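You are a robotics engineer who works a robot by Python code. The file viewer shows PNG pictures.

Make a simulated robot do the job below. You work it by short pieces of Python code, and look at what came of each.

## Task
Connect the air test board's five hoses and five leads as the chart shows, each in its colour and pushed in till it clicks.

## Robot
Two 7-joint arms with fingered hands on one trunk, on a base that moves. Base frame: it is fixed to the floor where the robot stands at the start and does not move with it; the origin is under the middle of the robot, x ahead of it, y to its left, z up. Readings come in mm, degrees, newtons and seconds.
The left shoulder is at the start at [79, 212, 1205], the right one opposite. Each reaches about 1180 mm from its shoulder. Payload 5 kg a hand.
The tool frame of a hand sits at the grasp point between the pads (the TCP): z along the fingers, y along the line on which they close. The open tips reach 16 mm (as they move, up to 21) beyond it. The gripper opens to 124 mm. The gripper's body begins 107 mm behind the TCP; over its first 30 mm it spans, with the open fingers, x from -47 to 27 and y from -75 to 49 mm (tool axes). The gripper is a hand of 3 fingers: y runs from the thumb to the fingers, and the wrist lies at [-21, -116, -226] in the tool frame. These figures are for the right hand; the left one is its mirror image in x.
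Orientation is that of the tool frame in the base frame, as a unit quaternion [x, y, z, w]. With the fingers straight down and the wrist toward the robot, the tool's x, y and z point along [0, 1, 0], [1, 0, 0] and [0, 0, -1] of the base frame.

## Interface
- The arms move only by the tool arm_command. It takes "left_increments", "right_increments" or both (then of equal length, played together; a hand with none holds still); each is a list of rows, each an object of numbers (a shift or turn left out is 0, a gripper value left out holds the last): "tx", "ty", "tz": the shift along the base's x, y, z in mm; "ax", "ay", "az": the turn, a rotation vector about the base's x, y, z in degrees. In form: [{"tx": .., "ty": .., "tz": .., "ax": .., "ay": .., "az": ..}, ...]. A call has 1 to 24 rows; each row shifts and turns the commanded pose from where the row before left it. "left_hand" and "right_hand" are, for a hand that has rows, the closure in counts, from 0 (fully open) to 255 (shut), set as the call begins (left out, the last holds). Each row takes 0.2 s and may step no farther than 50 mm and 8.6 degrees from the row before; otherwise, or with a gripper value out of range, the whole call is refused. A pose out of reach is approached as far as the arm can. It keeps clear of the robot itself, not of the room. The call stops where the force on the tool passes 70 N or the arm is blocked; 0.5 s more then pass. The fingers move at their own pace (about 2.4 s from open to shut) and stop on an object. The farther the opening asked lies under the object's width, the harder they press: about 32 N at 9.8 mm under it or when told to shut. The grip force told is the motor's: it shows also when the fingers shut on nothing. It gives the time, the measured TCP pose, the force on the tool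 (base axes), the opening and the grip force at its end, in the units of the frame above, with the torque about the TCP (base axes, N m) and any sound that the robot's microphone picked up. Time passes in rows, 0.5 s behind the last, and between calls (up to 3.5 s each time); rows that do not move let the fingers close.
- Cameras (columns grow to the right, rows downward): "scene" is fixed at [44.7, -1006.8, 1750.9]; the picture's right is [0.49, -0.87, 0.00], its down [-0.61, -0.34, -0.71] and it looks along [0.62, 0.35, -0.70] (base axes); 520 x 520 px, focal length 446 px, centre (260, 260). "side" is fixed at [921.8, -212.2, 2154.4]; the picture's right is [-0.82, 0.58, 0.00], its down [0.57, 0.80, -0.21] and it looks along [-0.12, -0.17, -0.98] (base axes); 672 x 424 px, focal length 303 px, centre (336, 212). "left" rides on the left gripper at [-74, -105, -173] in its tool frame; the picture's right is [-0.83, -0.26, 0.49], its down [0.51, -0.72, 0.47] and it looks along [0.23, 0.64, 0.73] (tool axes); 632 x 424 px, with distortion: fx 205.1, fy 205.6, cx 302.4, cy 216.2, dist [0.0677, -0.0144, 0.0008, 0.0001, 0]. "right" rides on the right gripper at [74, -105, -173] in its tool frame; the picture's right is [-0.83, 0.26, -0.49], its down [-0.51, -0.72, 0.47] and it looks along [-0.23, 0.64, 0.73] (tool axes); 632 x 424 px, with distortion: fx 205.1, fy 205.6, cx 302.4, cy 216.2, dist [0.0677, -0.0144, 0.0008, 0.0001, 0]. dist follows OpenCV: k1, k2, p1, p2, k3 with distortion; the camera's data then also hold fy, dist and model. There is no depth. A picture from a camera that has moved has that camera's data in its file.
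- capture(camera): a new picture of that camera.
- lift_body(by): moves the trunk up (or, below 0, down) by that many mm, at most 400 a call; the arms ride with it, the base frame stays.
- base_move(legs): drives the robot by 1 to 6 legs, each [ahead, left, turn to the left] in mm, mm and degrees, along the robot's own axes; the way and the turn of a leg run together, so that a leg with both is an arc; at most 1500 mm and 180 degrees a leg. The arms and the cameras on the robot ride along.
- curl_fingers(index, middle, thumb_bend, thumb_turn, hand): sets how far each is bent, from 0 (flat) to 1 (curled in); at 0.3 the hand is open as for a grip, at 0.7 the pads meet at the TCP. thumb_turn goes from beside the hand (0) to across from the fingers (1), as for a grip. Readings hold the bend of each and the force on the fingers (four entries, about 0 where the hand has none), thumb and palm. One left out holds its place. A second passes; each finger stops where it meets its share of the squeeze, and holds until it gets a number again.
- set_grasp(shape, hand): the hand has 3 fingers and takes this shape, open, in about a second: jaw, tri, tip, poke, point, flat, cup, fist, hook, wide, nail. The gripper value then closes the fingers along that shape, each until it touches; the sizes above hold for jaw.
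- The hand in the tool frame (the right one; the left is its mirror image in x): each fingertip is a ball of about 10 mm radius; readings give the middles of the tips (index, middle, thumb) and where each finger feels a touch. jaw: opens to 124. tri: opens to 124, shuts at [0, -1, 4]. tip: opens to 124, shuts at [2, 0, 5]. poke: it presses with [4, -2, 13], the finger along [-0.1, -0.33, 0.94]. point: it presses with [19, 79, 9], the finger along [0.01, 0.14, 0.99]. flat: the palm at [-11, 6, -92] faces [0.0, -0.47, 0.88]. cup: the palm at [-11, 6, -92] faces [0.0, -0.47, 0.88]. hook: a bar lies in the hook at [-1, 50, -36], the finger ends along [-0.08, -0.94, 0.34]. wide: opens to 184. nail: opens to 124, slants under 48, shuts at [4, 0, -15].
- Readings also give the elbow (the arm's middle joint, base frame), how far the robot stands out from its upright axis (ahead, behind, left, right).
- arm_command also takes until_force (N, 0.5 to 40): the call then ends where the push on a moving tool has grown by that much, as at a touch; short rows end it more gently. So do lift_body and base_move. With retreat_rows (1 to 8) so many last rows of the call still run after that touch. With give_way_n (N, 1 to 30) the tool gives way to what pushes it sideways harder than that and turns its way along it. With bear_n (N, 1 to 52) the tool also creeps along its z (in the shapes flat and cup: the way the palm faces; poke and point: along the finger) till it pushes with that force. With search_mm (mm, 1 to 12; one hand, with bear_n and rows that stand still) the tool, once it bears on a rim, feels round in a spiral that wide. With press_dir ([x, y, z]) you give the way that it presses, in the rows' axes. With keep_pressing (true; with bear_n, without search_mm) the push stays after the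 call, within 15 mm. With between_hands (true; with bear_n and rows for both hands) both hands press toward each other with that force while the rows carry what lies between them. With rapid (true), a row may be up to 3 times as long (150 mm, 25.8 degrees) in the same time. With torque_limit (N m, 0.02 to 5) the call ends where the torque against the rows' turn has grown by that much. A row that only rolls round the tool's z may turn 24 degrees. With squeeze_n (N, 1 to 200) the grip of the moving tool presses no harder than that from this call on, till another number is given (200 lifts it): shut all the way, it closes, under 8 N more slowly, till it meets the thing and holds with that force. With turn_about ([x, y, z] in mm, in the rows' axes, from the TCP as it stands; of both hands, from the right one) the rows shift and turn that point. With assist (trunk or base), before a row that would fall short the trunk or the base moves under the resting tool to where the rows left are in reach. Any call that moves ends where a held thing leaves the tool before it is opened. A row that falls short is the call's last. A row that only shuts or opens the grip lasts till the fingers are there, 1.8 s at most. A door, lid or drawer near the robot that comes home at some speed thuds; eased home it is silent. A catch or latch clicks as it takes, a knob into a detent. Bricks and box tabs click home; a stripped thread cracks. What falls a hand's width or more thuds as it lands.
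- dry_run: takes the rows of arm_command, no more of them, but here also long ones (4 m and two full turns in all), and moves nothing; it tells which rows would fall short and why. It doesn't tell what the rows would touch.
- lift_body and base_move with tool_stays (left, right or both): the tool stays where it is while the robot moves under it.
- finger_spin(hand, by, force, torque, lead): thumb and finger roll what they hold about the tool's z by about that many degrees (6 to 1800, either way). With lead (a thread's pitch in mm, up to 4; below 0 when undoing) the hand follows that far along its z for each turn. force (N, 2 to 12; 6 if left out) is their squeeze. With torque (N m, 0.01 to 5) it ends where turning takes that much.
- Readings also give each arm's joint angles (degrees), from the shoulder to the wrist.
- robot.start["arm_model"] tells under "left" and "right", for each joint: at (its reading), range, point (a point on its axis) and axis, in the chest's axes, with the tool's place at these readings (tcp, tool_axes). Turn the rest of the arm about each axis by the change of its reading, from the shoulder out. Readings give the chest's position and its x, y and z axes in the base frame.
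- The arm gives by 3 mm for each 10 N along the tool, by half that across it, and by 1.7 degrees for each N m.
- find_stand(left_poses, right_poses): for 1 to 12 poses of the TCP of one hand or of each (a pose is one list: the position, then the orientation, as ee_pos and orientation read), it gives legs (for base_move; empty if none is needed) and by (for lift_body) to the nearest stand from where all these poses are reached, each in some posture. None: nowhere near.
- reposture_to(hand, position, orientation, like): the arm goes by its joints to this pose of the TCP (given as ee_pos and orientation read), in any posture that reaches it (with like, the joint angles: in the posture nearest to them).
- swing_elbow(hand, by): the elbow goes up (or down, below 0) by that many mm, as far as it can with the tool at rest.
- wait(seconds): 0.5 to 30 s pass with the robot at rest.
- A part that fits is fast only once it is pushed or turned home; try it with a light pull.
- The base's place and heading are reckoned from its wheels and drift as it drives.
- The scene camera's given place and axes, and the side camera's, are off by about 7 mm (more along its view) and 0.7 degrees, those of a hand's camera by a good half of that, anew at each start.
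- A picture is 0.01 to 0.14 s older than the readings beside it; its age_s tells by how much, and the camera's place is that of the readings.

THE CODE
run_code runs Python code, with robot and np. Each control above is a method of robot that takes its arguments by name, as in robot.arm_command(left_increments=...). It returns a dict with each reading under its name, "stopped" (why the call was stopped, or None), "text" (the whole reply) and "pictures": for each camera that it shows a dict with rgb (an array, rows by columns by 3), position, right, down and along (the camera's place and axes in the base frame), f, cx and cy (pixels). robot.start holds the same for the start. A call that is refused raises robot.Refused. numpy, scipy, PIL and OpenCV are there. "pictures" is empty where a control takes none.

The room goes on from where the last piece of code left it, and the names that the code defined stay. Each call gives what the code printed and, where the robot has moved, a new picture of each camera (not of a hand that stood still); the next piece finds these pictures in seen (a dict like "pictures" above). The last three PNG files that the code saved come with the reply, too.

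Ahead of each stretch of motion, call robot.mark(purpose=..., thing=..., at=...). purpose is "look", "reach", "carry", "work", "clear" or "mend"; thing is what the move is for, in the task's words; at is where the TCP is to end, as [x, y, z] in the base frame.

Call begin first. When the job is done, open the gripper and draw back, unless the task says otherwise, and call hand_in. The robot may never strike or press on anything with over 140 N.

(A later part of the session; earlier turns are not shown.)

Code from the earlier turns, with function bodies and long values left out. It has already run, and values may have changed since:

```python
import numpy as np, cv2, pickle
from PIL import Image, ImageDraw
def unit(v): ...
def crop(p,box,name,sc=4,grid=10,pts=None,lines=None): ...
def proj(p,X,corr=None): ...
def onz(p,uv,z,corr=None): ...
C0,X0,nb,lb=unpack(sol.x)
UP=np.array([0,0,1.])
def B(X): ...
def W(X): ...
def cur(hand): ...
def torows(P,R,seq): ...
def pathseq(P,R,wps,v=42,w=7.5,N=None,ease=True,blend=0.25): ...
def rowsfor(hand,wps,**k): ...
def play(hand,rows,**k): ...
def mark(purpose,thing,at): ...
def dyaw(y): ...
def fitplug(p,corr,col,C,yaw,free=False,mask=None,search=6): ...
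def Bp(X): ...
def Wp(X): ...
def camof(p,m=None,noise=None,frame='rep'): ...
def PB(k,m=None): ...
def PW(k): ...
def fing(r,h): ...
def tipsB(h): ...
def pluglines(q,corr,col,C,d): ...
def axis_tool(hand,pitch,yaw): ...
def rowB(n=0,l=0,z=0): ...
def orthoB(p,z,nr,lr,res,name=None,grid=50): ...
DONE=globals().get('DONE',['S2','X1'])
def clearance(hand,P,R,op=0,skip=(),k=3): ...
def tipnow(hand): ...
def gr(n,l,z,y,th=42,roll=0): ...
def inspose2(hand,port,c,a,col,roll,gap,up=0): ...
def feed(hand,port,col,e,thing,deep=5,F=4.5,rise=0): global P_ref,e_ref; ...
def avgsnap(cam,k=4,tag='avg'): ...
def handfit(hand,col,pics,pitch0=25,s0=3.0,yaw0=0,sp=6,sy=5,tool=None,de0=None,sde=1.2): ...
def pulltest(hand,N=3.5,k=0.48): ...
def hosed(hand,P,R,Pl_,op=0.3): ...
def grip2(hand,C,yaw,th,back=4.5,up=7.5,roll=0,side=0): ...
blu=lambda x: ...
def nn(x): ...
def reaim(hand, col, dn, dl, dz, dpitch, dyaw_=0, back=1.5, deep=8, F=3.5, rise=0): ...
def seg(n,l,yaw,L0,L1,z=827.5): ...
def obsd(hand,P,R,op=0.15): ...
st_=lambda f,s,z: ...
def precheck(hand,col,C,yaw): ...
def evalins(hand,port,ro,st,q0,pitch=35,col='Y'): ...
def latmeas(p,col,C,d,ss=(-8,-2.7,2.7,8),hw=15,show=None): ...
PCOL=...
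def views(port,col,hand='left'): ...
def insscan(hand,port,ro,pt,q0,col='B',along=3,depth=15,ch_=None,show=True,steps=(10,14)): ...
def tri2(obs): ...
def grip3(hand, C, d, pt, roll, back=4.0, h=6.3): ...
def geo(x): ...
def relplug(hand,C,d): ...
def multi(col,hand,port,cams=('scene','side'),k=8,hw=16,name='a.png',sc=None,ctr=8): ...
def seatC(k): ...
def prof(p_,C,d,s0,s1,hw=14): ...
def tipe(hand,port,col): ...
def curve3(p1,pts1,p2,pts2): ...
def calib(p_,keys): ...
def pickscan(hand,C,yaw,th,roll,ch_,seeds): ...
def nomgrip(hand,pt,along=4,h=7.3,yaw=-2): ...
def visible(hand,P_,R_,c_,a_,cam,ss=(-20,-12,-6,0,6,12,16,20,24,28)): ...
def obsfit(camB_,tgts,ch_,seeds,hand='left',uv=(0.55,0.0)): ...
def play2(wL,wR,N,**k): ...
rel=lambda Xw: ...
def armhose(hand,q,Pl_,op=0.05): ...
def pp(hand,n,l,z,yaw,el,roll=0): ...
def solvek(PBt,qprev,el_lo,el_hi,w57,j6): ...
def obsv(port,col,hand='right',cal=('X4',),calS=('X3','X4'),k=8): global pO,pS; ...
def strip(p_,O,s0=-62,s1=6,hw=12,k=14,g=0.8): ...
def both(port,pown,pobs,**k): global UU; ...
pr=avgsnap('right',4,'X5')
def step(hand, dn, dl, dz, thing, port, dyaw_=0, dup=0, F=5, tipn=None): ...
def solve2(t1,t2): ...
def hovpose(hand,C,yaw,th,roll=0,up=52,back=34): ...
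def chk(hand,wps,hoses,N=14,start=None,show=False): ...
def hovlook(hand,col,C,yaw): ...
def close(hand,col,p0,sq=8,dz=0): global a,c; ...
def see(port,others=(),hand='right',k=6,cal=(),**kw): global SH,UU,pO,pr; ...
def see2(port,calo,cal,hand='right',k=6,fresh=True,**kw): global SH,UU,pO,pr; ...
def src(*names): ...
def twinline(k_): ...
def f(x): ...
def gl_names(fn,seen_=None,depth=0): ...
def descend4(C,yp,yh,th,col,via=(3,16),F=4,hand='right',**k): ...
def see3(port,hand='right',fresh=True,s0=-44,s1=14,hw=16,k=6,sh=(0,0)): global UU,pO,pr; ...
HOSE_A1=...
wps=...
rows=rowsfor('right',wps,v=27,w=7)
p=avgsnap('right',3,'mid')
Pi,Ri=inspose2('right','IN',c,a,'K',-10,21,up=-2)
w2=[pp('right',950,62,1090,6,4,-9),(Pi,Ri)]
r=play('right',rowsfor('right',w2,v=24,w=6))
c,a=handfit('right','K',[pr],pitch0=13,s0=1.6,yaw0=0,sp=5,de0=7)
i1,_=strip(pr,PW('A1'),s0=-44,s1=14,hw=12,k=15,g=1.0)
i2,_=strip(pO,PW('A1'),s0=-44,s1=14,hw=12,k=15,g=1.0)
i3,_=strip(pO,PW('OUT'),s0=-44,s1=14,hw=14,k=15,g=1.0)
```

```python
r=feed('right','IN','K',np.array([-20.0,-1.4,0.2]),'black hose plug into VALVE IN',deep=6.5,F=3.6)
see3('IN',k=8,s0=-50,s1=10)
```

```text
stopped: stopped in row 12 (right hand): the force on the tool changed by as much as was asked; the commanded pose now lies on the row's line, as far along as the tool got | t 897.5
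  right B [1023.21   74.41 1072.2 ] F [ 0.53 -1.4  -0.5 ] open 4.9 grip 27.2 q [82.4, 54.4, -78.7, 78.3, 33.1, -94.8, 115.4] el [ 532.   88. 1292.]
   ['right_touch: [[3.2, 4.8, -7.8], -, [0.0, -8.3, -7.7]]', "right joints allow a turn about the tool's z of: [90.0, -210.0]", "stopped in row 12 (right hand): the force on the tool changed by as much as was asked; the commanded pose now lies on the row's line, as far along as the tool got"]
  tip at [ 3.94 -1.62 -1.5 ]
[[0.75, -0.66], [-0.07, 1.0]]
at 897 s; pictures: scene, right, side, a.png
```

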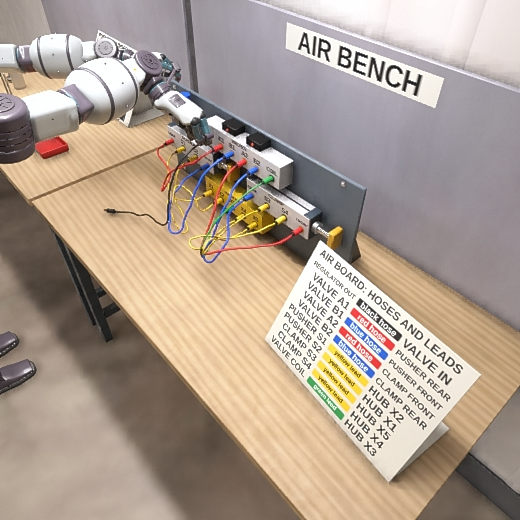

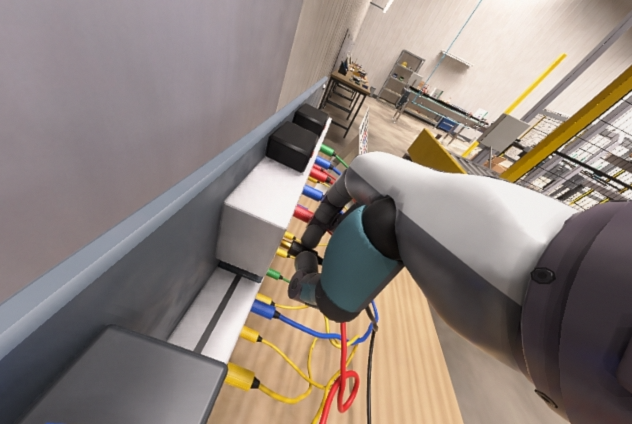

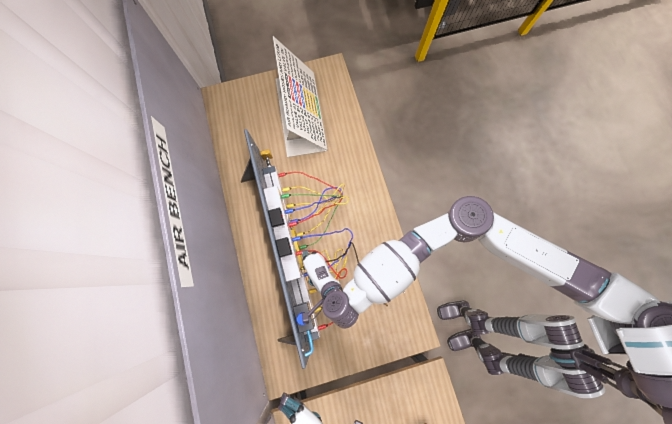

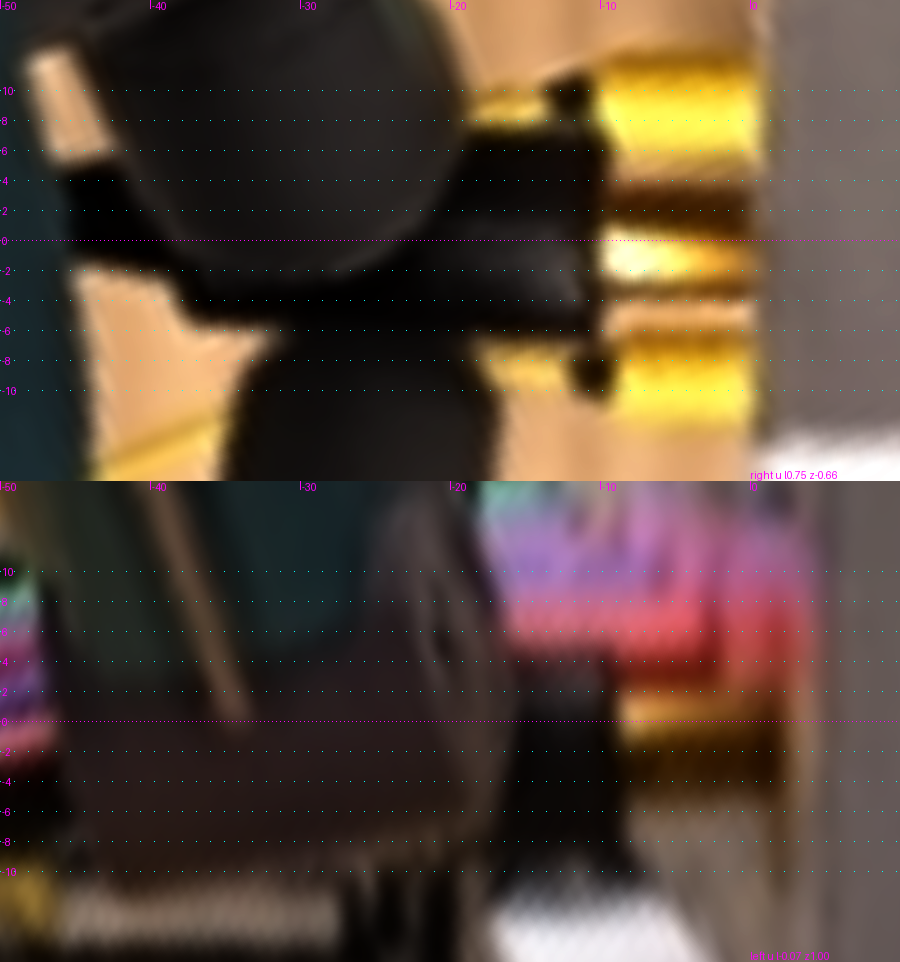

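```python
rows=[rowB(1.2,1.8/8,1.0/8)]*8+[rowB(1.2)]*8
r=play('right',rows,until_force=21); print(tipnow('right'), 'snap' in r['text']); fing(r,'right')
see3('IN',s0=-50,s1=10)
```

```text
stopped: None | t 901.0
  right B [1035.59   75.04 1074.2 ] F [-14.15  -2.16  -0.8 ] open 3.5 grip 32.5 q [82.6, 52.4, -78.3, 75.0, 32.5, -94.3, 114.4] el [ 548.   98. 1295.]
   ['right_touch: [[2.1, 6.5, -8.9], -, [-1.4, -6.0, -9.0]]', "right joints allow a turn about the tool's z of: [80.0, -190.0]", 'heard: snap']
[16.32 -0.98  0.5 ] True
  tips [[5.9, 12.4, -14.1], [-11.7, -1.7, -71.9], [2.6, -14.6, -16.1]] ff [30.1, 0.0, 0.0, 0.0, 28.4, 0.0] bend [0.74, 1.0, 0.5, 1.0] mom [ 0.01 -0.19 -0.04]
[[0.75, -0.66], [-0.08, 1.0]]
at 901 s; pictures: scene, right, side, a.png
```

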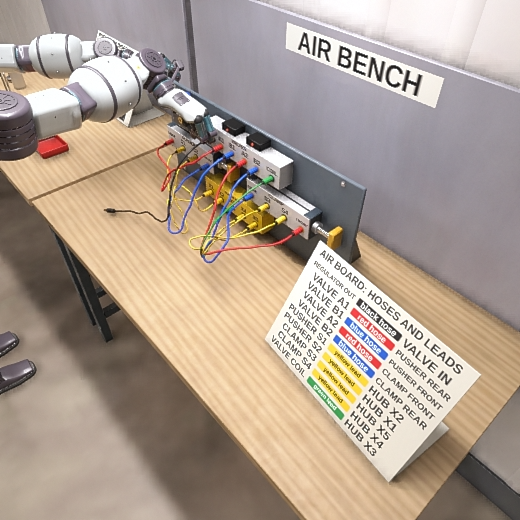

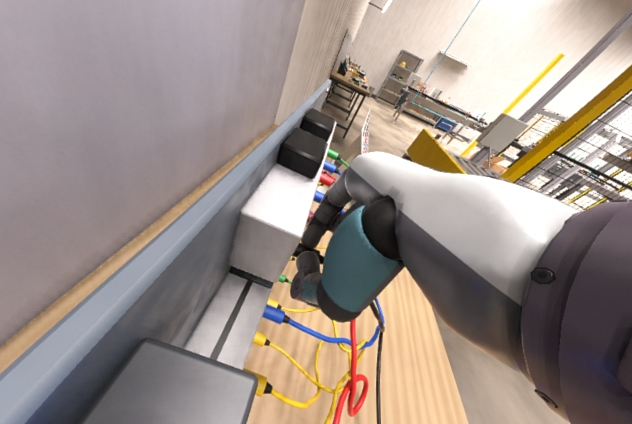

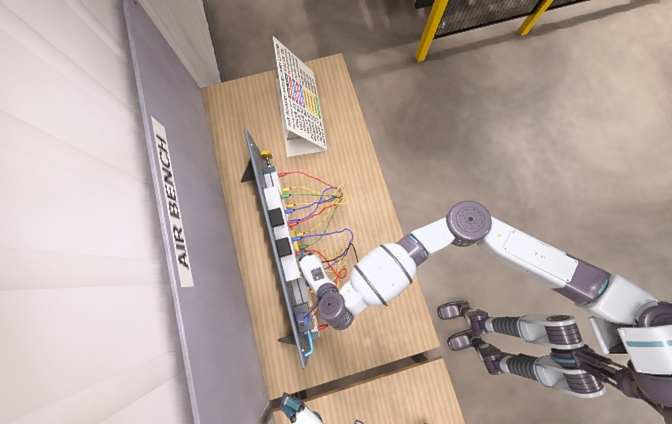

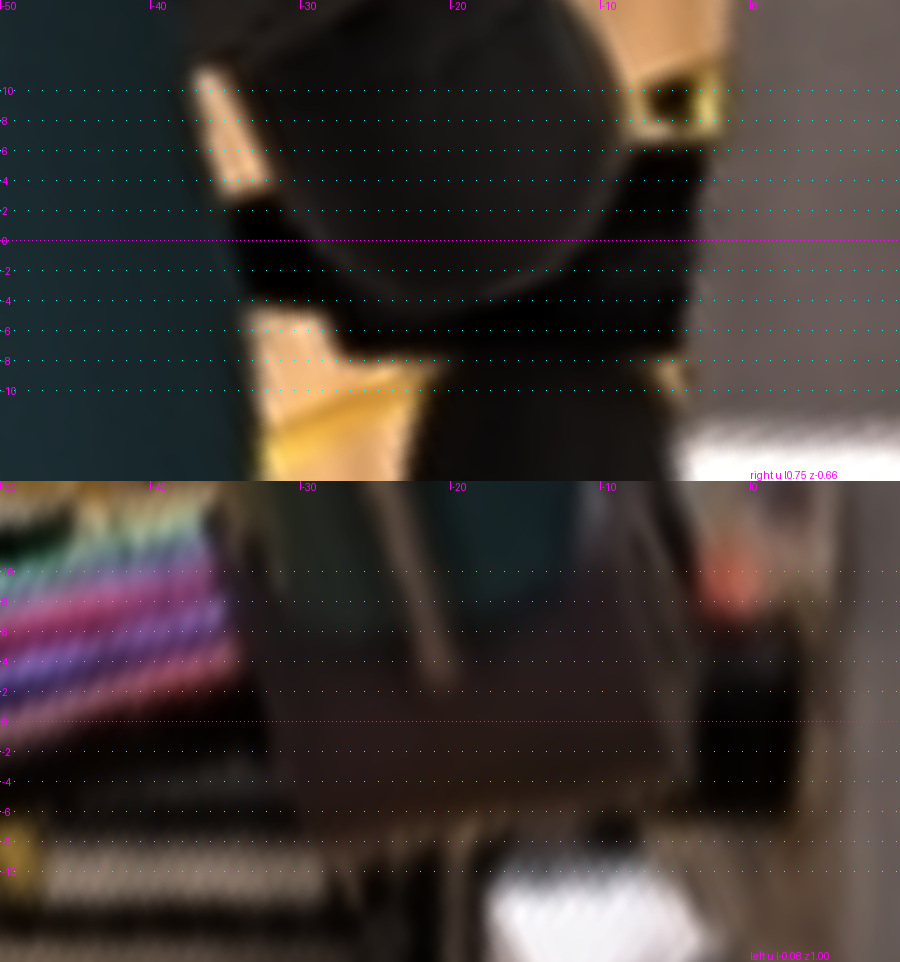

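```python
ok=pulltest('right',k=0.52)
if ok: DONE.append('IN')
ps=avgsnap('scene',8,'s'); pside=avgsnap('side',4,'sd')
orthoB(ps,827,(660,1000),(0,420),0.5,'a.png'); crop(ps,(95,125,225,245),'b.png',7)
C_,y_,s=fitplug(camof(ps),None,'K',onz(camof(ps),(110,211),827.5),112,search=5); print(Bp(C_),y_,s)
```

```text
stopped: None | t 902.8
  right B [1034.61   77.34 1073.6 ] F [ 3.92 -4.4   2.2 ] open 3.5 grip 32.1 q [82.3, 53.0, -77.9, 76.2, 32.5, -94.5, 114.6] el [ 545.   97. 1295.]
   ['right_touch: [[2.9, 5.6, -8.0], -, [-0.4, -6.5, -8.2]]', "right joints allow a turn about the tool's z of: [90.0, -200.0]"]
  PULL held 3.9153689462915517
[776.19 259.98 827.5 ] 122.23188078687043 0.8597030494949588
at 903 s; pictures: scene, side, a.png, b.png
```

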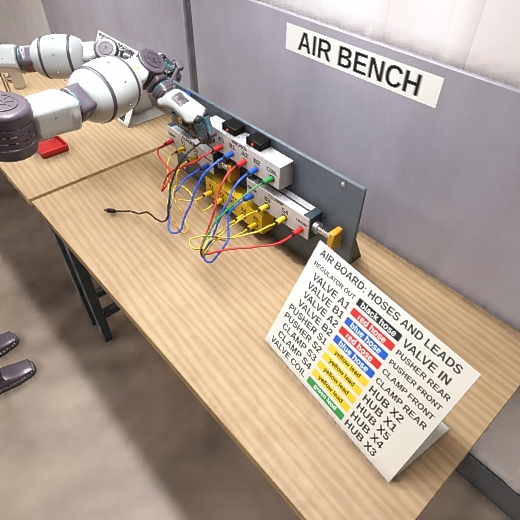

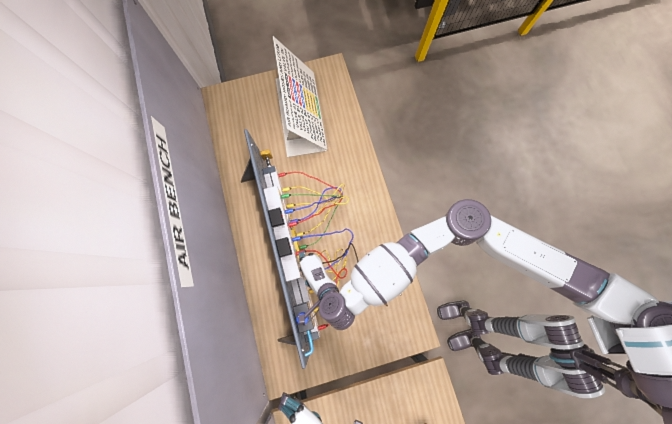

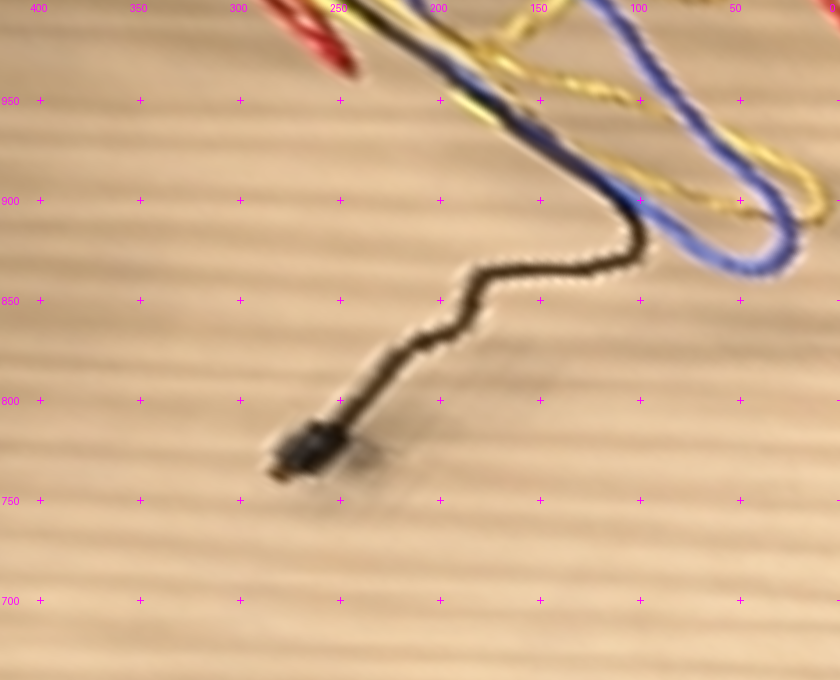

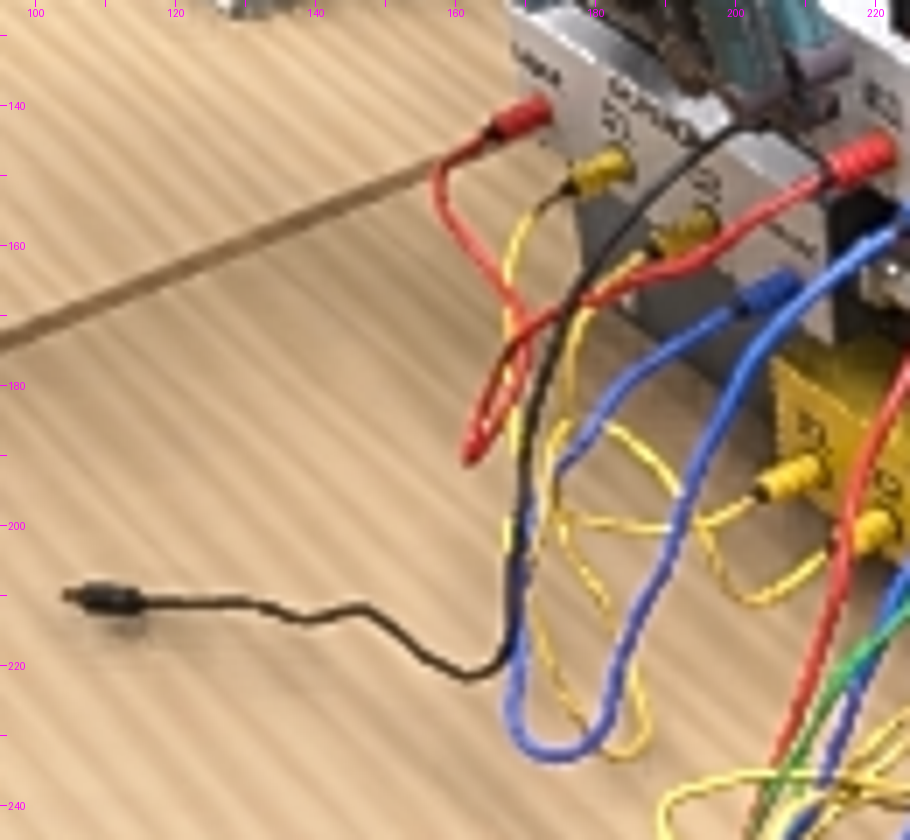

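```python
qs=camof(ps); tipK=onz(qs,(104.3,210.0),823.8); print(Bp(tipK))
# tail: on its ray, 42 mm from the tip
for z_ in (830,835,840,845,850):
    X=onz(qs,(114.5,211.2),z_); d=B(tipK-X); print(z_,np.round(Bp(X)),round(np.linalg.norm(d),1),round(np.degrees(np.arctan2(d[1],d[0]))),round(np.degrees(np.arcsin(d[2]/np.linalg.norm(d)))))
HOSE_IN=np.array([[1050,50,1081],[1005,50,1079],[960,48,1050],[915,38,990],[865,20,930],[835,10,902],[815,70,890],[795,150,872],[778,225,848]],float)
P,R=cur('right')
P1=P-R[:,2]*18-nb*14; P2=P1-R[:,2]*10-nb*50+UP*6
out_=[(P1,R),(P2,R)]
CB=Wp([770,256,835]); yB=105
Pg,Rg=grip2('right',CB,yB,0,back=3,up=6,roll=0); Hv=(Pg+UP*48-dyaw(yB)*22,Rg)
via=[gr(860,140,1115,30,14,-5),gr(785,215,1000,78,6,0)]
o=chk('right',out_+via+[Hv,(Pg,Rg)],[HOSE_A1,HOSE_IN],N=16,show=True)
```

```text
[762.88 285.94 823.8 ]
830 [783. 250. 830.] 41.6 119 -9
835 [780. 243. 835.] 47.3 112 -14
840 [778. 237. 840.] 53.7 107 -18
845 [776. 231. 845.] 60.6 103 -20
850 [773. 224. 850.] 67.9 100 -23
  worst ((42, 'valves', 'index'), array([ 995.,   54., 1096.]), array([ 83.,  57., -77.,  85.,  34., -99., 116.]), np.float64(0.0), array([ 513.,   43., 1303.]))
  end ((78, 'table', 'palm'), array([774., 250., 826.]), array([ 63.,  75., -91., 110.,  35., -30.,  50.]), np.float64(0.0), array([ 363.,  -26., 1281.])) max err 0.0
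  hoses [(53, 'index'), (16, 'thumb')] margin 16 camarm (-61, 88) every row is in reach
    (42, 'valves', 'index') [ 995.   54. 1096.] [ 83.  57. -77.  85.  34. -99. 116.] [ 513.   43. 1303.] [(53, 'index'), (31, 'index')]
    (82, 'valves', 'index') [ 954.   64. 1107.] [ 82.  63. -77.  94.  35. -99. 116.] [ 476.   17. 1311.] [(65, 'index'), (53, 'index')]
    (107, 'valves', 'index') [ 925.   86. 1110.] [ 81.  68. -76. 103.  37. -96. 114.] [ 441.   -2. 1318.] [(88, 'index'), (79, 'index')]
    (130, 'valves', 'index') [ 898.  109. 1112.] [ 80.  72. -76. 110.  38. -91. 111.] [ 409.  -17. 1326.] [(102, 'index'), (96, 'index')]
    (152, 'valves', 'index') [ 871.  131. 1113.] [ 79.  76. -76. 115.  40. -86. 108.] [ 377.  -29. 1334.] [(111, 'index'), (111, 'index')]
    (164, 'valves', 'index') [ 853.  147. 1103.] [ 78.  79. -76. 119.  40. -80. 104.] [ 355.  -36. 1339.] [(123, 'index'), (129, 'index')]
    (171, 'reg', 'index') [ 840.  160. 1085.] [ 77.  81. -78. 120.  40. -74.  98.] [ 341.  -40. 1341.] [(110, 'index'), (126, 'index')]
    (174, 'reg', 'index') [ 828.  172. 1066.] [ 76.  82. -79. 121.  41. -69.  93.] [ 329.  -42. 1342.] [(104, 'index'), (132, 'index')]
    (179, 'reg', 'index') [ 816.  184. 1047.] [ 75.  83. -80. 122.  41. -63.  86.] [ 320.  -44. 1343.] [(106, 'index'), (146, 'index')]
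    (187, 'reg', 'index') [ 803.  197. 1028.] [ 74.  84. -81. 122.  42. -58.  80.] [ 314.  -45. 1343.] [(103, 'index'), (154, 'index')]
    (196, 'reg', 'index') [ 791.  209. 1009.] [ 73.  84. -83. 122.  44. -53.  72.] [ 311.  -45. 1342.] [(101, 'index'), (152, 'index')]
    (201, 'pusher', 'index') [784. 217. 981.] [ 71.  84. -84. 121.  44. -48.  65.] [ 314.  -45. 1337.] [(97, 'index'), (129, 'index')]
    (196, 'table', 'palm') [783. 221. 945.] [ 69.  82. -86. 118.  43. -42.  58.] [ 322.  -42. 1328.] [(91, 'index'), (96, 'index')]
    (160, 'table', 'palm') [781. 225. 908.] [ 68.  81. -88. 115.  43. -36.  50.] [ 332.  -39. 1317.] [(93, 'index'), (67, 'thumb')]
    (119, 'table', 'palm') [779. 233. 867.] [ 66.  78. -91. 112.  42. -32.  45.] [ 347.  -34. 1302.] [(106, 'palm'), (24, 'index')]
    (78, 'table', 'palm') [774. 250. 826.] [ 63.  75. -91. 110.  35. -30.  50.] [ 363.  -26. 1281.] [(115, 'palm'), (16, 'thumb')]
at 903 s; pictures: scene, side
```

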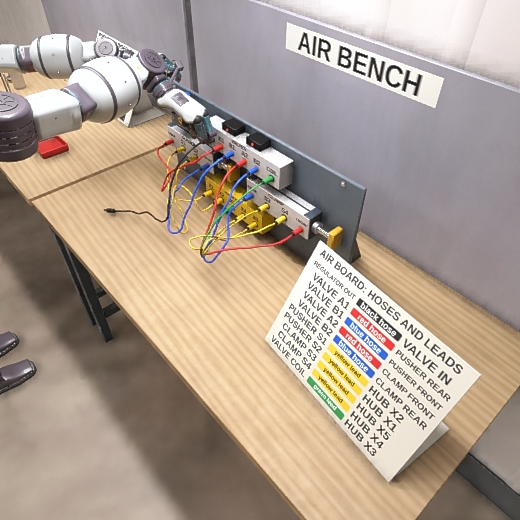

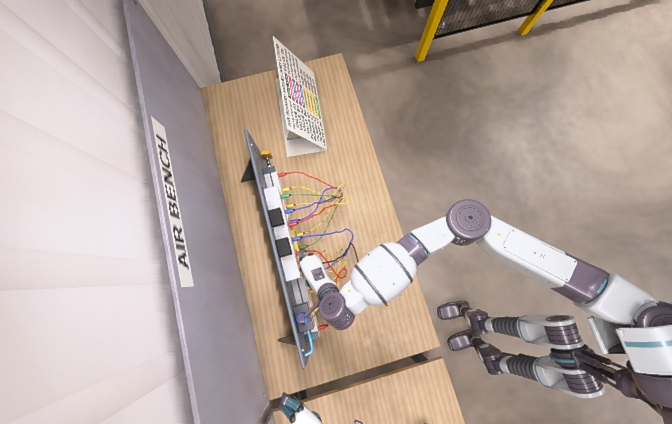

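```python
CB=Wp([772,257,835]); yB=110
Pg,Rg=grip2('right',CB,yB,6,back=3,up=6,roll=0); Hv=(Pg+UP*54-dyaw(yB)*20,Rg)
via=[gr(860,140,1115,30,14,-5),gr(788,218,1000,82,9,0)]
mark('clear','black hose in VALVE IN',P2)
r=play('right',[rowB(1.4,-1.2,-0.5),rowB(0)]+torows(P,R,pathseq(P,R,out_,v=16)),right_hand=218,until_force=12)
if not r['stopped']:
    mark('reach','black hose, other plug (for REGULATOR OUT)',Pg)
    rows=rowsfor('right',via+[Hv],v=38,w=8); print(len(rows))
    r=play('right',rows,right_hand=204)
    ph=avgsnap('right',3,'hover'); u=proj(camof(ph),CB); crop(ph,(int(u[0])-45,int(u[1])-40,int(u[0])+45,int(u[1])+40),'a.png',9)
    ps2=avgsnap('scene',8,'s'); crop(ps2,(95,195,135,225),'b.png',18); crop(ps,(95,195,135,225),'c.png',18)
```

```text
stopped: None | t 906.8
  right B [ 963.42   80.59 1106.5 ] F [-0.18  0.47 -0.4 ] open 18.0 grip 0.1 q [82.0, 61.2, -76.8, 90.8, 34.5, -100.7, 117.2] el [ 488.   53. 1307.]
   ["right joints allow a turn about the tool's z of: [70.0, -270.0]"]
16
stopped: None | t 910.4
  right B [786.24 261.59 880.2 ] F [ 0.85  0.   -0.8 ] open 24.3 grip 0.1 q [68.0, 78.7, -90.8, 108.2, 65.7, -26.3, 21.6] el [ 348.   -9. 1309.]
   ["right joints allow a turn about the tool's z of: [150.0, 0.0]"]
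at 910 s; pictures: scene, right, side, a.png, b.png, c.png
```

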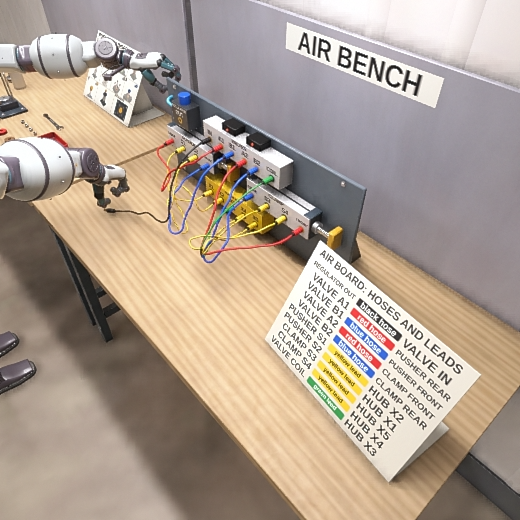

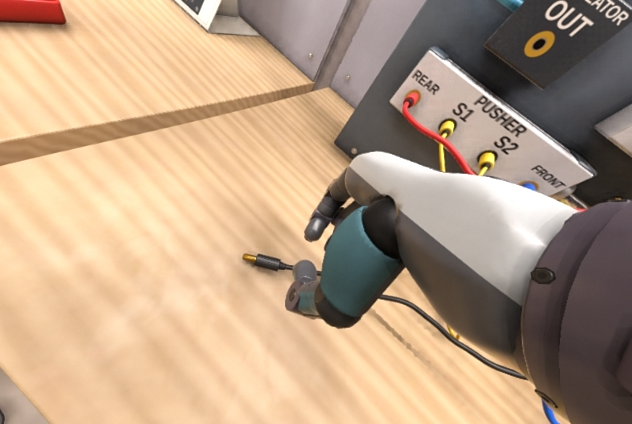

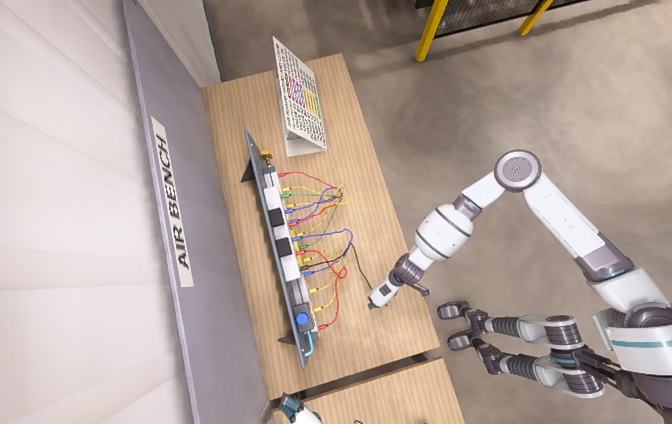

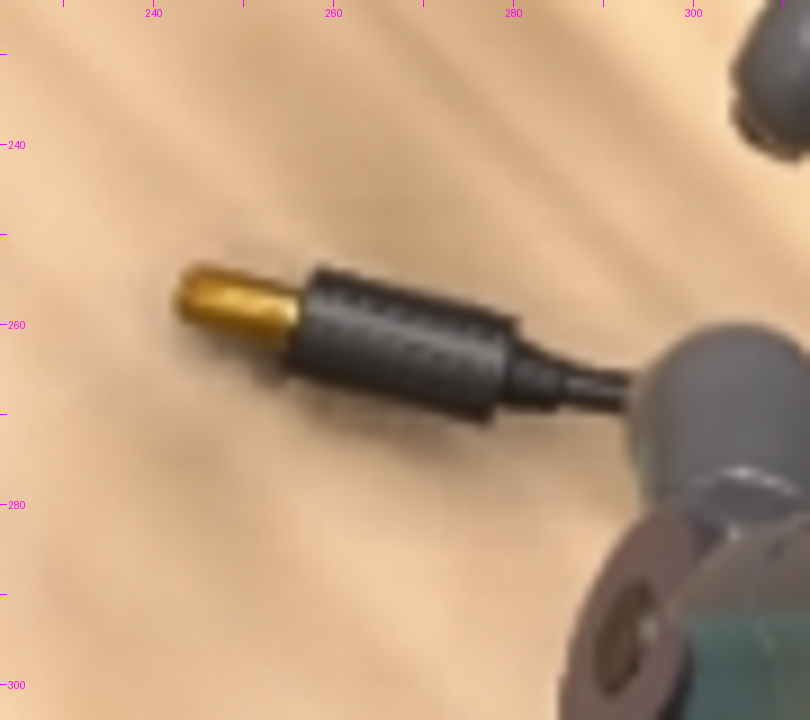

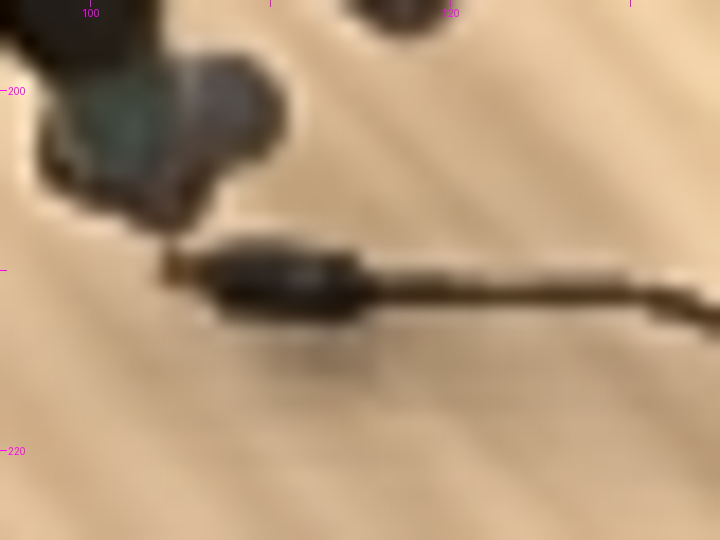

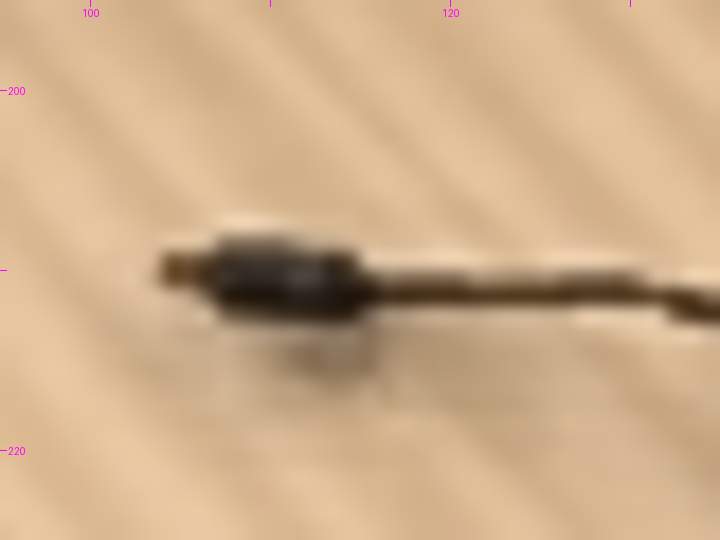

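```python
qh=camof(ph); qs=camof(ps2)
for nm2,h_,s_ in (('tip',(243.0,256.5),(104.0,209.9)),('cen',(267.4,262.3),(110.2,210.6)),('boot',(285.3,266.7),(115.6,211.2))):
    print(nm2,tri2([(qh,h_),(qs,s_)]))
print('tip on bench',Bp(onz(qh,(243.0,256.5),823.8)))
for z_ in (827.5,830,833,836): print(z_,Bp(onz(qh,(267.4,262.3),z_)),Bp(onz(qs,(110.2,210.6),z_)))
# check of the scene camera's offset on a seated plug and the earlier flat-lying black plugs
print(tri2([(qh,proj(qh,PW('PR')-nb*14)),(qs,(169.3,141.6))]), PB('PR'))
```

```text
tip (array([762.05, 285.83, 824.79]), [0.1, 0.1])
cen (array([773.53, 260.13, 831.89]), [0.9, 0.9])
boot (array([783.66, 240.95, 835.46]), [0.8, 0.8])
tip on bench [762.56 285.99 823.8 ]
827.5 [776.64 260.38 827.5 ] [774.49 265.26 827.5 ]
830 [775.44 260.26 830.  ] [773.38 262.04 830.  ]
833 [774.   260.12 833.  ] [772.04 258.17 833.  ]
836 [772.56 259.98 836.  ] [770.71 254.29 836.  ]
(array([1037.14,  270.72,  981.92]), [0.8, 0.8]) [1050.    270.27  981.4 ]
at 910 s; pictures: none, as the robot has not moved
```

```python
CB=Wp([775.3,260.3,830.3]); yB=115.5; d3=W(unit(np.array([-21.4,44.9,-11.3])))
Pg,Rg=grip2('right',CB,yB-3,7,back=4.6,up=5.0,roll=0,side=0.8); d_=dyaw(yB)
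r=play('right',rowsfor('right',[(Pg-4*d_+UP*18,Rg),(Pg,Rg)],v=12,w=4,blend=0.2),until_force=3)
print(B(cur('right')[0]-Pg),tipsB('right'),r['right_finger forces'])
ph2=avgsnap('right',2,'pre'); q2=camof(ph2)
u=proj(q2,CB); crop(ph2,(int(u[0])-40,int(u[1])-36,int(u[0])+40,int(u[1])+36),'a.png',10,lines=pluglines(q2,None,'K',CB,d3))
t=np.array(tipsB('right')); m=(t[0]+t[2])/2-Bp(CB); dB=B(d3); lf=unit(np.cross([0,0,1.],dB)); print('behind %.1f left %.1f up %.1f'%(-m@dB,m@lf,m@np.cross(dB,lf)))
```

```text
stopped: None | t 913.4
  right B [781.01 282.71 820.2 ] F [ 0.35 -0.08 -0.3 ] open 24.3 grip 0.0 q [63.8, 74.3, -91.9, 103.9, 64.9, -21.4, 19.5] el [ 369.    4. 1280.]
   ["right joints allow a turn about the tool's z of: [0.0, 0.0]"]
[-0.11  0.95  0.11] [[798.1, 267.0, 834.5], [783.0, 234.3, 874.4], [756.9, 247.0, 836.2]] [0.0, 0.0, 0.0, 0.0, 0.1, 0.0]
behind 4.9 left -0.6 up 4.1
at 913 s; pictures: scene, right, side, a.png
```

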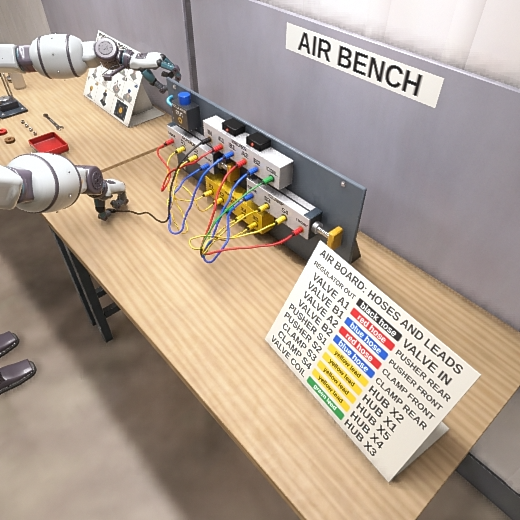

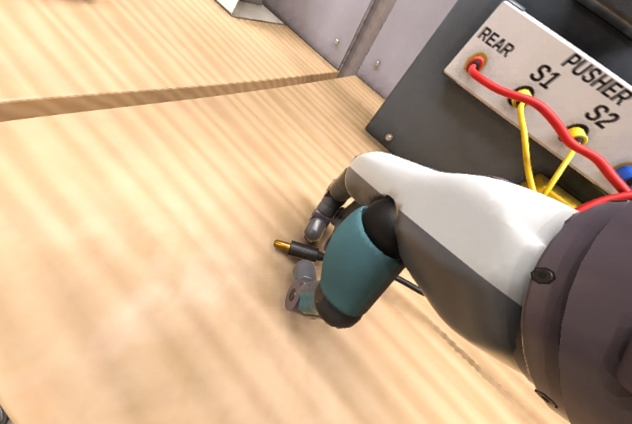

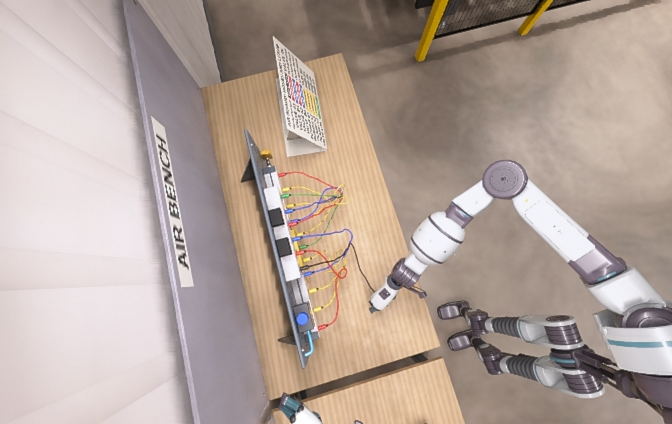

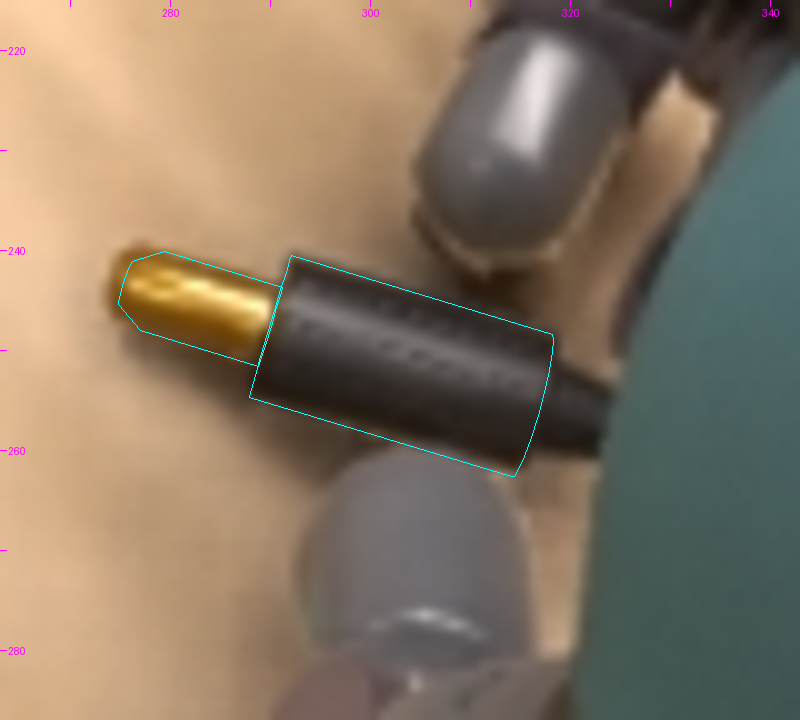

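```python
r=play('right',[dict(tz=0),dict(tz=0)],right_hand=255,squeeze_n=10); fing(r,'right')
p=avgsnap('right',2,'shut'); c,a=handfit('right','K',[p],pitch0=20,s0=3.0,yaw0=-3,sp=2,sy=4,de0=5.0,sde=1.5)
for ro in (0,8,14):
    P_,R_=inspose2('right','OUT',c,a,'K',ro,-15); print(ro,clearance('right',P_,R_,0,skip=('OUT',),k=4),hosed('right',P_,R_,HOSE_A1,0.1),hosed('right',P_,R_,HOSE_IN,0.1))
Pi,Ri=inspose2('right','OUT',c,a,'K',10,20,up=-2); P,R=cur('right')
wps=[(P+UP*28+W([2,-4,0]),R),pp('right',790,245,960,95,4,3),pp('right',825,230,1060,58,14,8),pp('right',875,218,1100,26,12,10)]
w2=[pp('right',950,208,1088,6,4,10),(Pi,Ri)]
o=chk('right',wps+w2+[inspose2('right','OUT',c,a,'K',10,-15)],[HOSE_A1],N=20,show=True)
```

```text
stopped: None | t 915.1
  right B [780.92 282.67 820.1 ] F [-0.35  0.08  0.4 ] open 8.2 grip 9.5 q [63.7, 74.3, -91.9, 103.9, 64.9, -21.4, 19.5] el [ 369.    4. 1280.]
   ['left_mean force: [-0.11, 0.04, 0.06]', 'right_mean force: [0.04, -0.16, 0.15]', 'right_touch: [[4.4, 5.1, -13.6], -, [2.9, -9.2, -15.3]]', "right joints allow a turn about the tool's z of: [0.0, 0.0]"]
  tips [[5.9, 12.0, -13.8], [-12.3, -4.5, -65.5], [2.9, -16.5, -17.0]] ff [8.6, 0.0, 0.0, 0.0, 8.7, 0.0] bend [0.74, 0.98, 0.5, 1.0] mom [ 0.03  0.04 -0.02]
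in hand: centre [ 6.06 -4.46 -7.67] pitch 20.2 yaw -9.0 along 4.3 dy -1.54 h 6.7 (prior 5.0) score 255
0 [(2.7, 'reg', 'thumb'), (26.2, 'knob', 'thumb'), (52.2, 'pusher', 'thumb'), (52.7, 'plate', 'thumb')] (103, 'thumb') (93, 'index')
8 [(2.7, 'reg', 'thumb'), (21.7, 'knob', 'thumb'), (50.6, 'pusher', 'index'), (52.7, 'plate', 'thumb')] (107, 'thumb') (87, 'index')
14 [(2.7, 'reg', 'thumb'), (18.7, 'knob', 'thumb'), (49.0, 'pusher', 'index'), (52.7, 'plate', 'thumb')] (109, 'thumb') (82, 'index')
  worst ((2, 'reg', 'thumb'), array([1033.,  203., 1072.]), array([ 83.,  49., -76.,  83.,  49., -98., 137.]), np.float64(0.0), array([ 563.,   88., 1293.]))
  end ((2, 'reg', 'thumb'), array([1033.,  203., 1072.]), array([ 83.,  49., -76.,  83.,  49., -98., 137.]), np.float64(0.0), array([ 563.,   88., 1293.])) max err 0.0
  hoses [(84, 'index')] margin 16 camarm (-79, 73) every row is in reach
    (109, 'table', 'palm') [782. 251. 859.] [ 66.  77. -91. 107.  68. -24.  21.] [ 355.  -29. 1296.] [(103, 'palm')]
    (134, 'table', 'palm') [784. 249. 885.] [ 67.  79. -89. 108.  69. -25.  27.] [ 344.  -33. 1306.] [(86, 'palm')]
    (156, 'table', 'palm') [786. 248. 910.] [ 67.  80. -88. 110.  69. -27.  34.] [ 334.  -37. 1315.] [(92, 'palm')]
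    (179, 'table', 'palm') [788. 246. 935.] [ 68.  82. -86. 111.  70. -28.  42.] [ 323.  -40. 1324.] [(84, 'index')]
    (193, 'pusher', 'index') [791. 245. 959.] [ 69.  83. -85. 113.  69. -29.  50.] [ 314.  -42. 1331.] [(85, 'index')]
    (189, 'pusher', 'index') [797. 242. 979.] [ 69.  84. -84. 115.  65. -31.  60.] [ 307.  -44. 1337.] [(89, 'index')]
    (185, 'pusher', 'index') [803. 239. 997.] [ 69.  85. -83. 116.  61. -34.  71.] [ 303.  -45. 1341.] [(85, 'index')]
    (182, 'reg', 'index') [ 810.  237. 1016.] [ 70.  86. -82. 118.  57. -37.  81.] [ 299.  -46. 1345.] [(93, 'index')]
    (180, 'reg', 'index') [ 816.  234. 1034.] [ 71.  86. -80. 119.  55. -40.  90.] [ 298.  -46. 1347.] [(104, 'index')]
    (178, 'reg', 'index') [ 823.  231. 1052.] [ 72.  86. -79. 120.  53. -45.  99.] [ 298.  -46. 1349.] [(109, 'index')]
    (175, 'reg', 'index') [ 832.  228. 1066.] [ 73.  85. -78. 121.  51. -50. 107.] [ 306.  -45. 1347.] [(116, 'index')]
    (171, 'reg', 'index') [ 843.  226. 1075.] [ 74.  83. -77. 121.  48. -57. 115.] [ 321.  -42. 1342.] [(117, 'index')]
    (166, 'reg', 'index') [ 854.  223. 1083.] [ 75.  81. -76. 121.  47. -64. 121.] [ 338.  -38. 1337.] [(123, 'index')]
    (162, 'reg', 'index') [ 865.  220. 1092.] [ 76.  78. -76. 120.  46. -71. 127.] [ 358.  -33. 1332.] [(119, 'index')]
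    (151, 'reg', 'index') [ 881.  217. 1098.] [ 77.  75. -75. 118.  46. -78. 132.] [ 384.  -24. 1325.] [(123, 'index')]
    (132, 'reg', 'index') [ 903.  214. 1095.] [ 78.  70. -75. 114.  47. -85. 136.] [ 420.  -10. 1315.] [(113, 'index')]
    (111, 'reg', 'index') [ 928.  211. 1092.] [ 79.  65. -75. 108.  48. -91. 138.] [ 457.    9. 1307.] [(103, 'index')]
    (84, 'reg', 'thumb') [ 957.  207. 1085.] [ 81.  60. -75. 101.  49. -96. 140.] [ 496.   33. 1300.] [(112, 'index')]
    (42, 'reg', 'thumb') [ 994.  204. 1076.] [ 82.  54. -76.  91.  50. -99. 138.] [ 536.   64. 1295.] [(104, 'index')]
    (2, 'reg', 'thumb') [1033.  203. 1072.] [ 83.  49. -76.  83.  49. -98. 137.] [ 563.   88. 1293.] [(106, 'thumb')]
at 915 s; pictures: scene, right, side, fit.png
```

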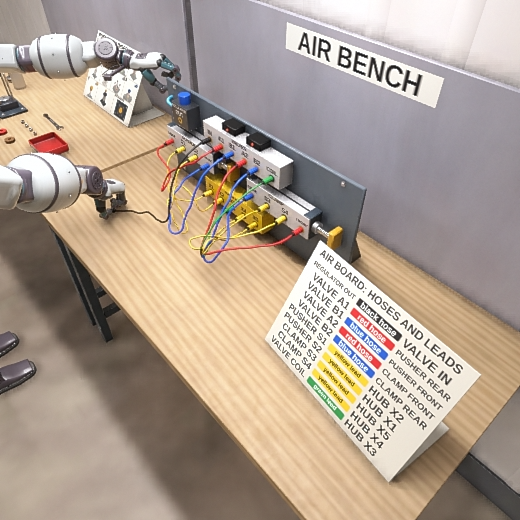

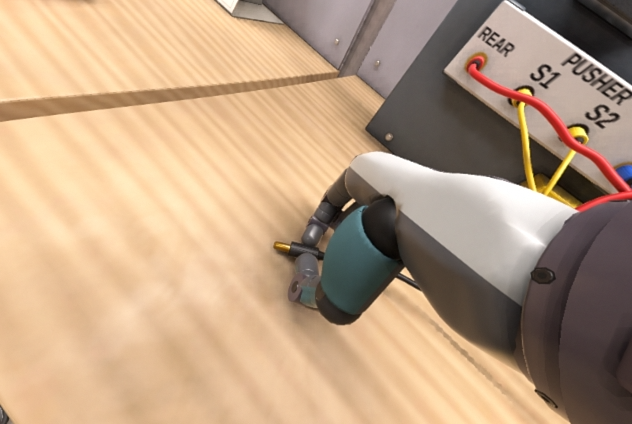

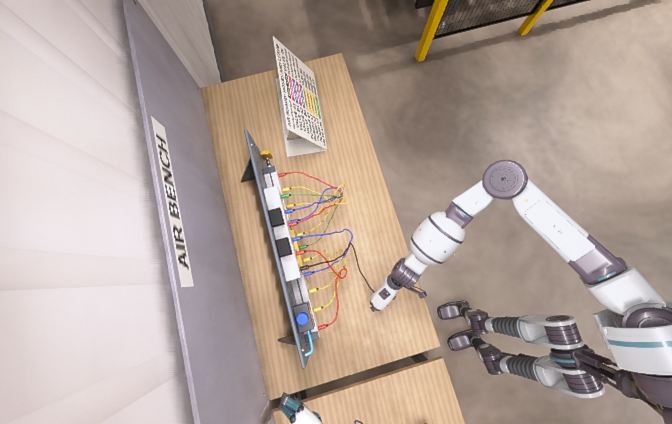

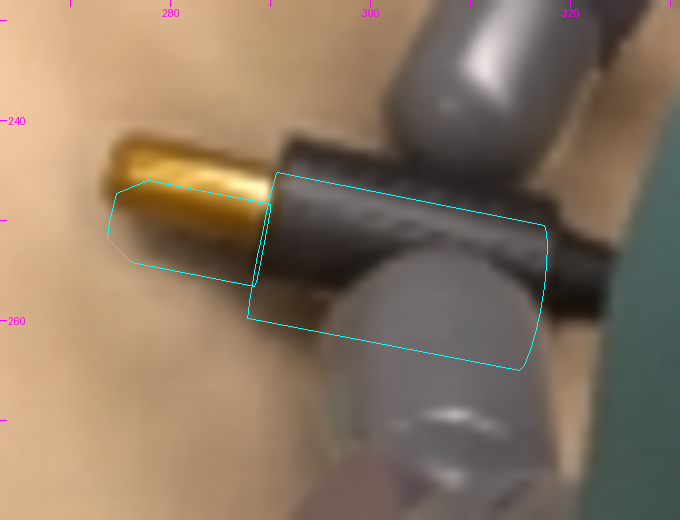

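```python
c=np.array([7.6,-2.2,-10.2]); a=axis_tool('right',20,-4)
Pi,Ri=inspose2('right','OUT',c,a,'K',10,20,up=-2)
wps=[(P+UP*28+W([2,-4,0]),R),pp('right',790,245,960,95,4,3),pp('right',825,230,1060,58,14,8),pp('right',875,218,1100,26,12,10)]
mark('carry','black hose, other plug to REGULATOR OUT',Pi)
rows=rowsfor('right',wps,v=27,w=7); print(len(rows))
r=play('right',rows,squeeze_n=200,right_hand=255); fing(r,'right')
p=avgsnap('right',3,'mid'); c,a=handfit('right','K',[p],pitch0=18,s0=3.0,yaw0=-3,sp=4,de0=4.5,sde=1.5)
```

```text
17
stopped: None | t 919.0
  right B [ 875.79  245.2  1098.9 ] F [ 0.74 -0.25 -0.2 ] open 5.2 grip 31.9 q [78.4, 77.7, -77.8, 119.5, 46.3, -71.5, 128.2] el [ 366.   -4. 1336.]
   ['right_touch: [[4.9, 5.8, -12.7], -, [2.9, -9.1, -13.1]]', "right joints allow a turn about the tool's z of: [70.0, -70.0]"]
  tips [[5.8, 10.7, -14.2], [-11.9, -3.1, -70.8], [2.7, -15.9, -17.0]] ff [28.7, 0.0, 0.0, 0.0, 27.7, 0.1] bend [0.75, 1.0, 0.5, 1.0] mom [0.02 0.01 0.03]
in hand: centre [  8.07  -3.14 -11.21] pitch 20.9 yaw -5.8 along 5.2 dy -0.02 h 2.7 (prior 4.5) score 545
at 919 s; pictures: scene, right, side, fit.png
```

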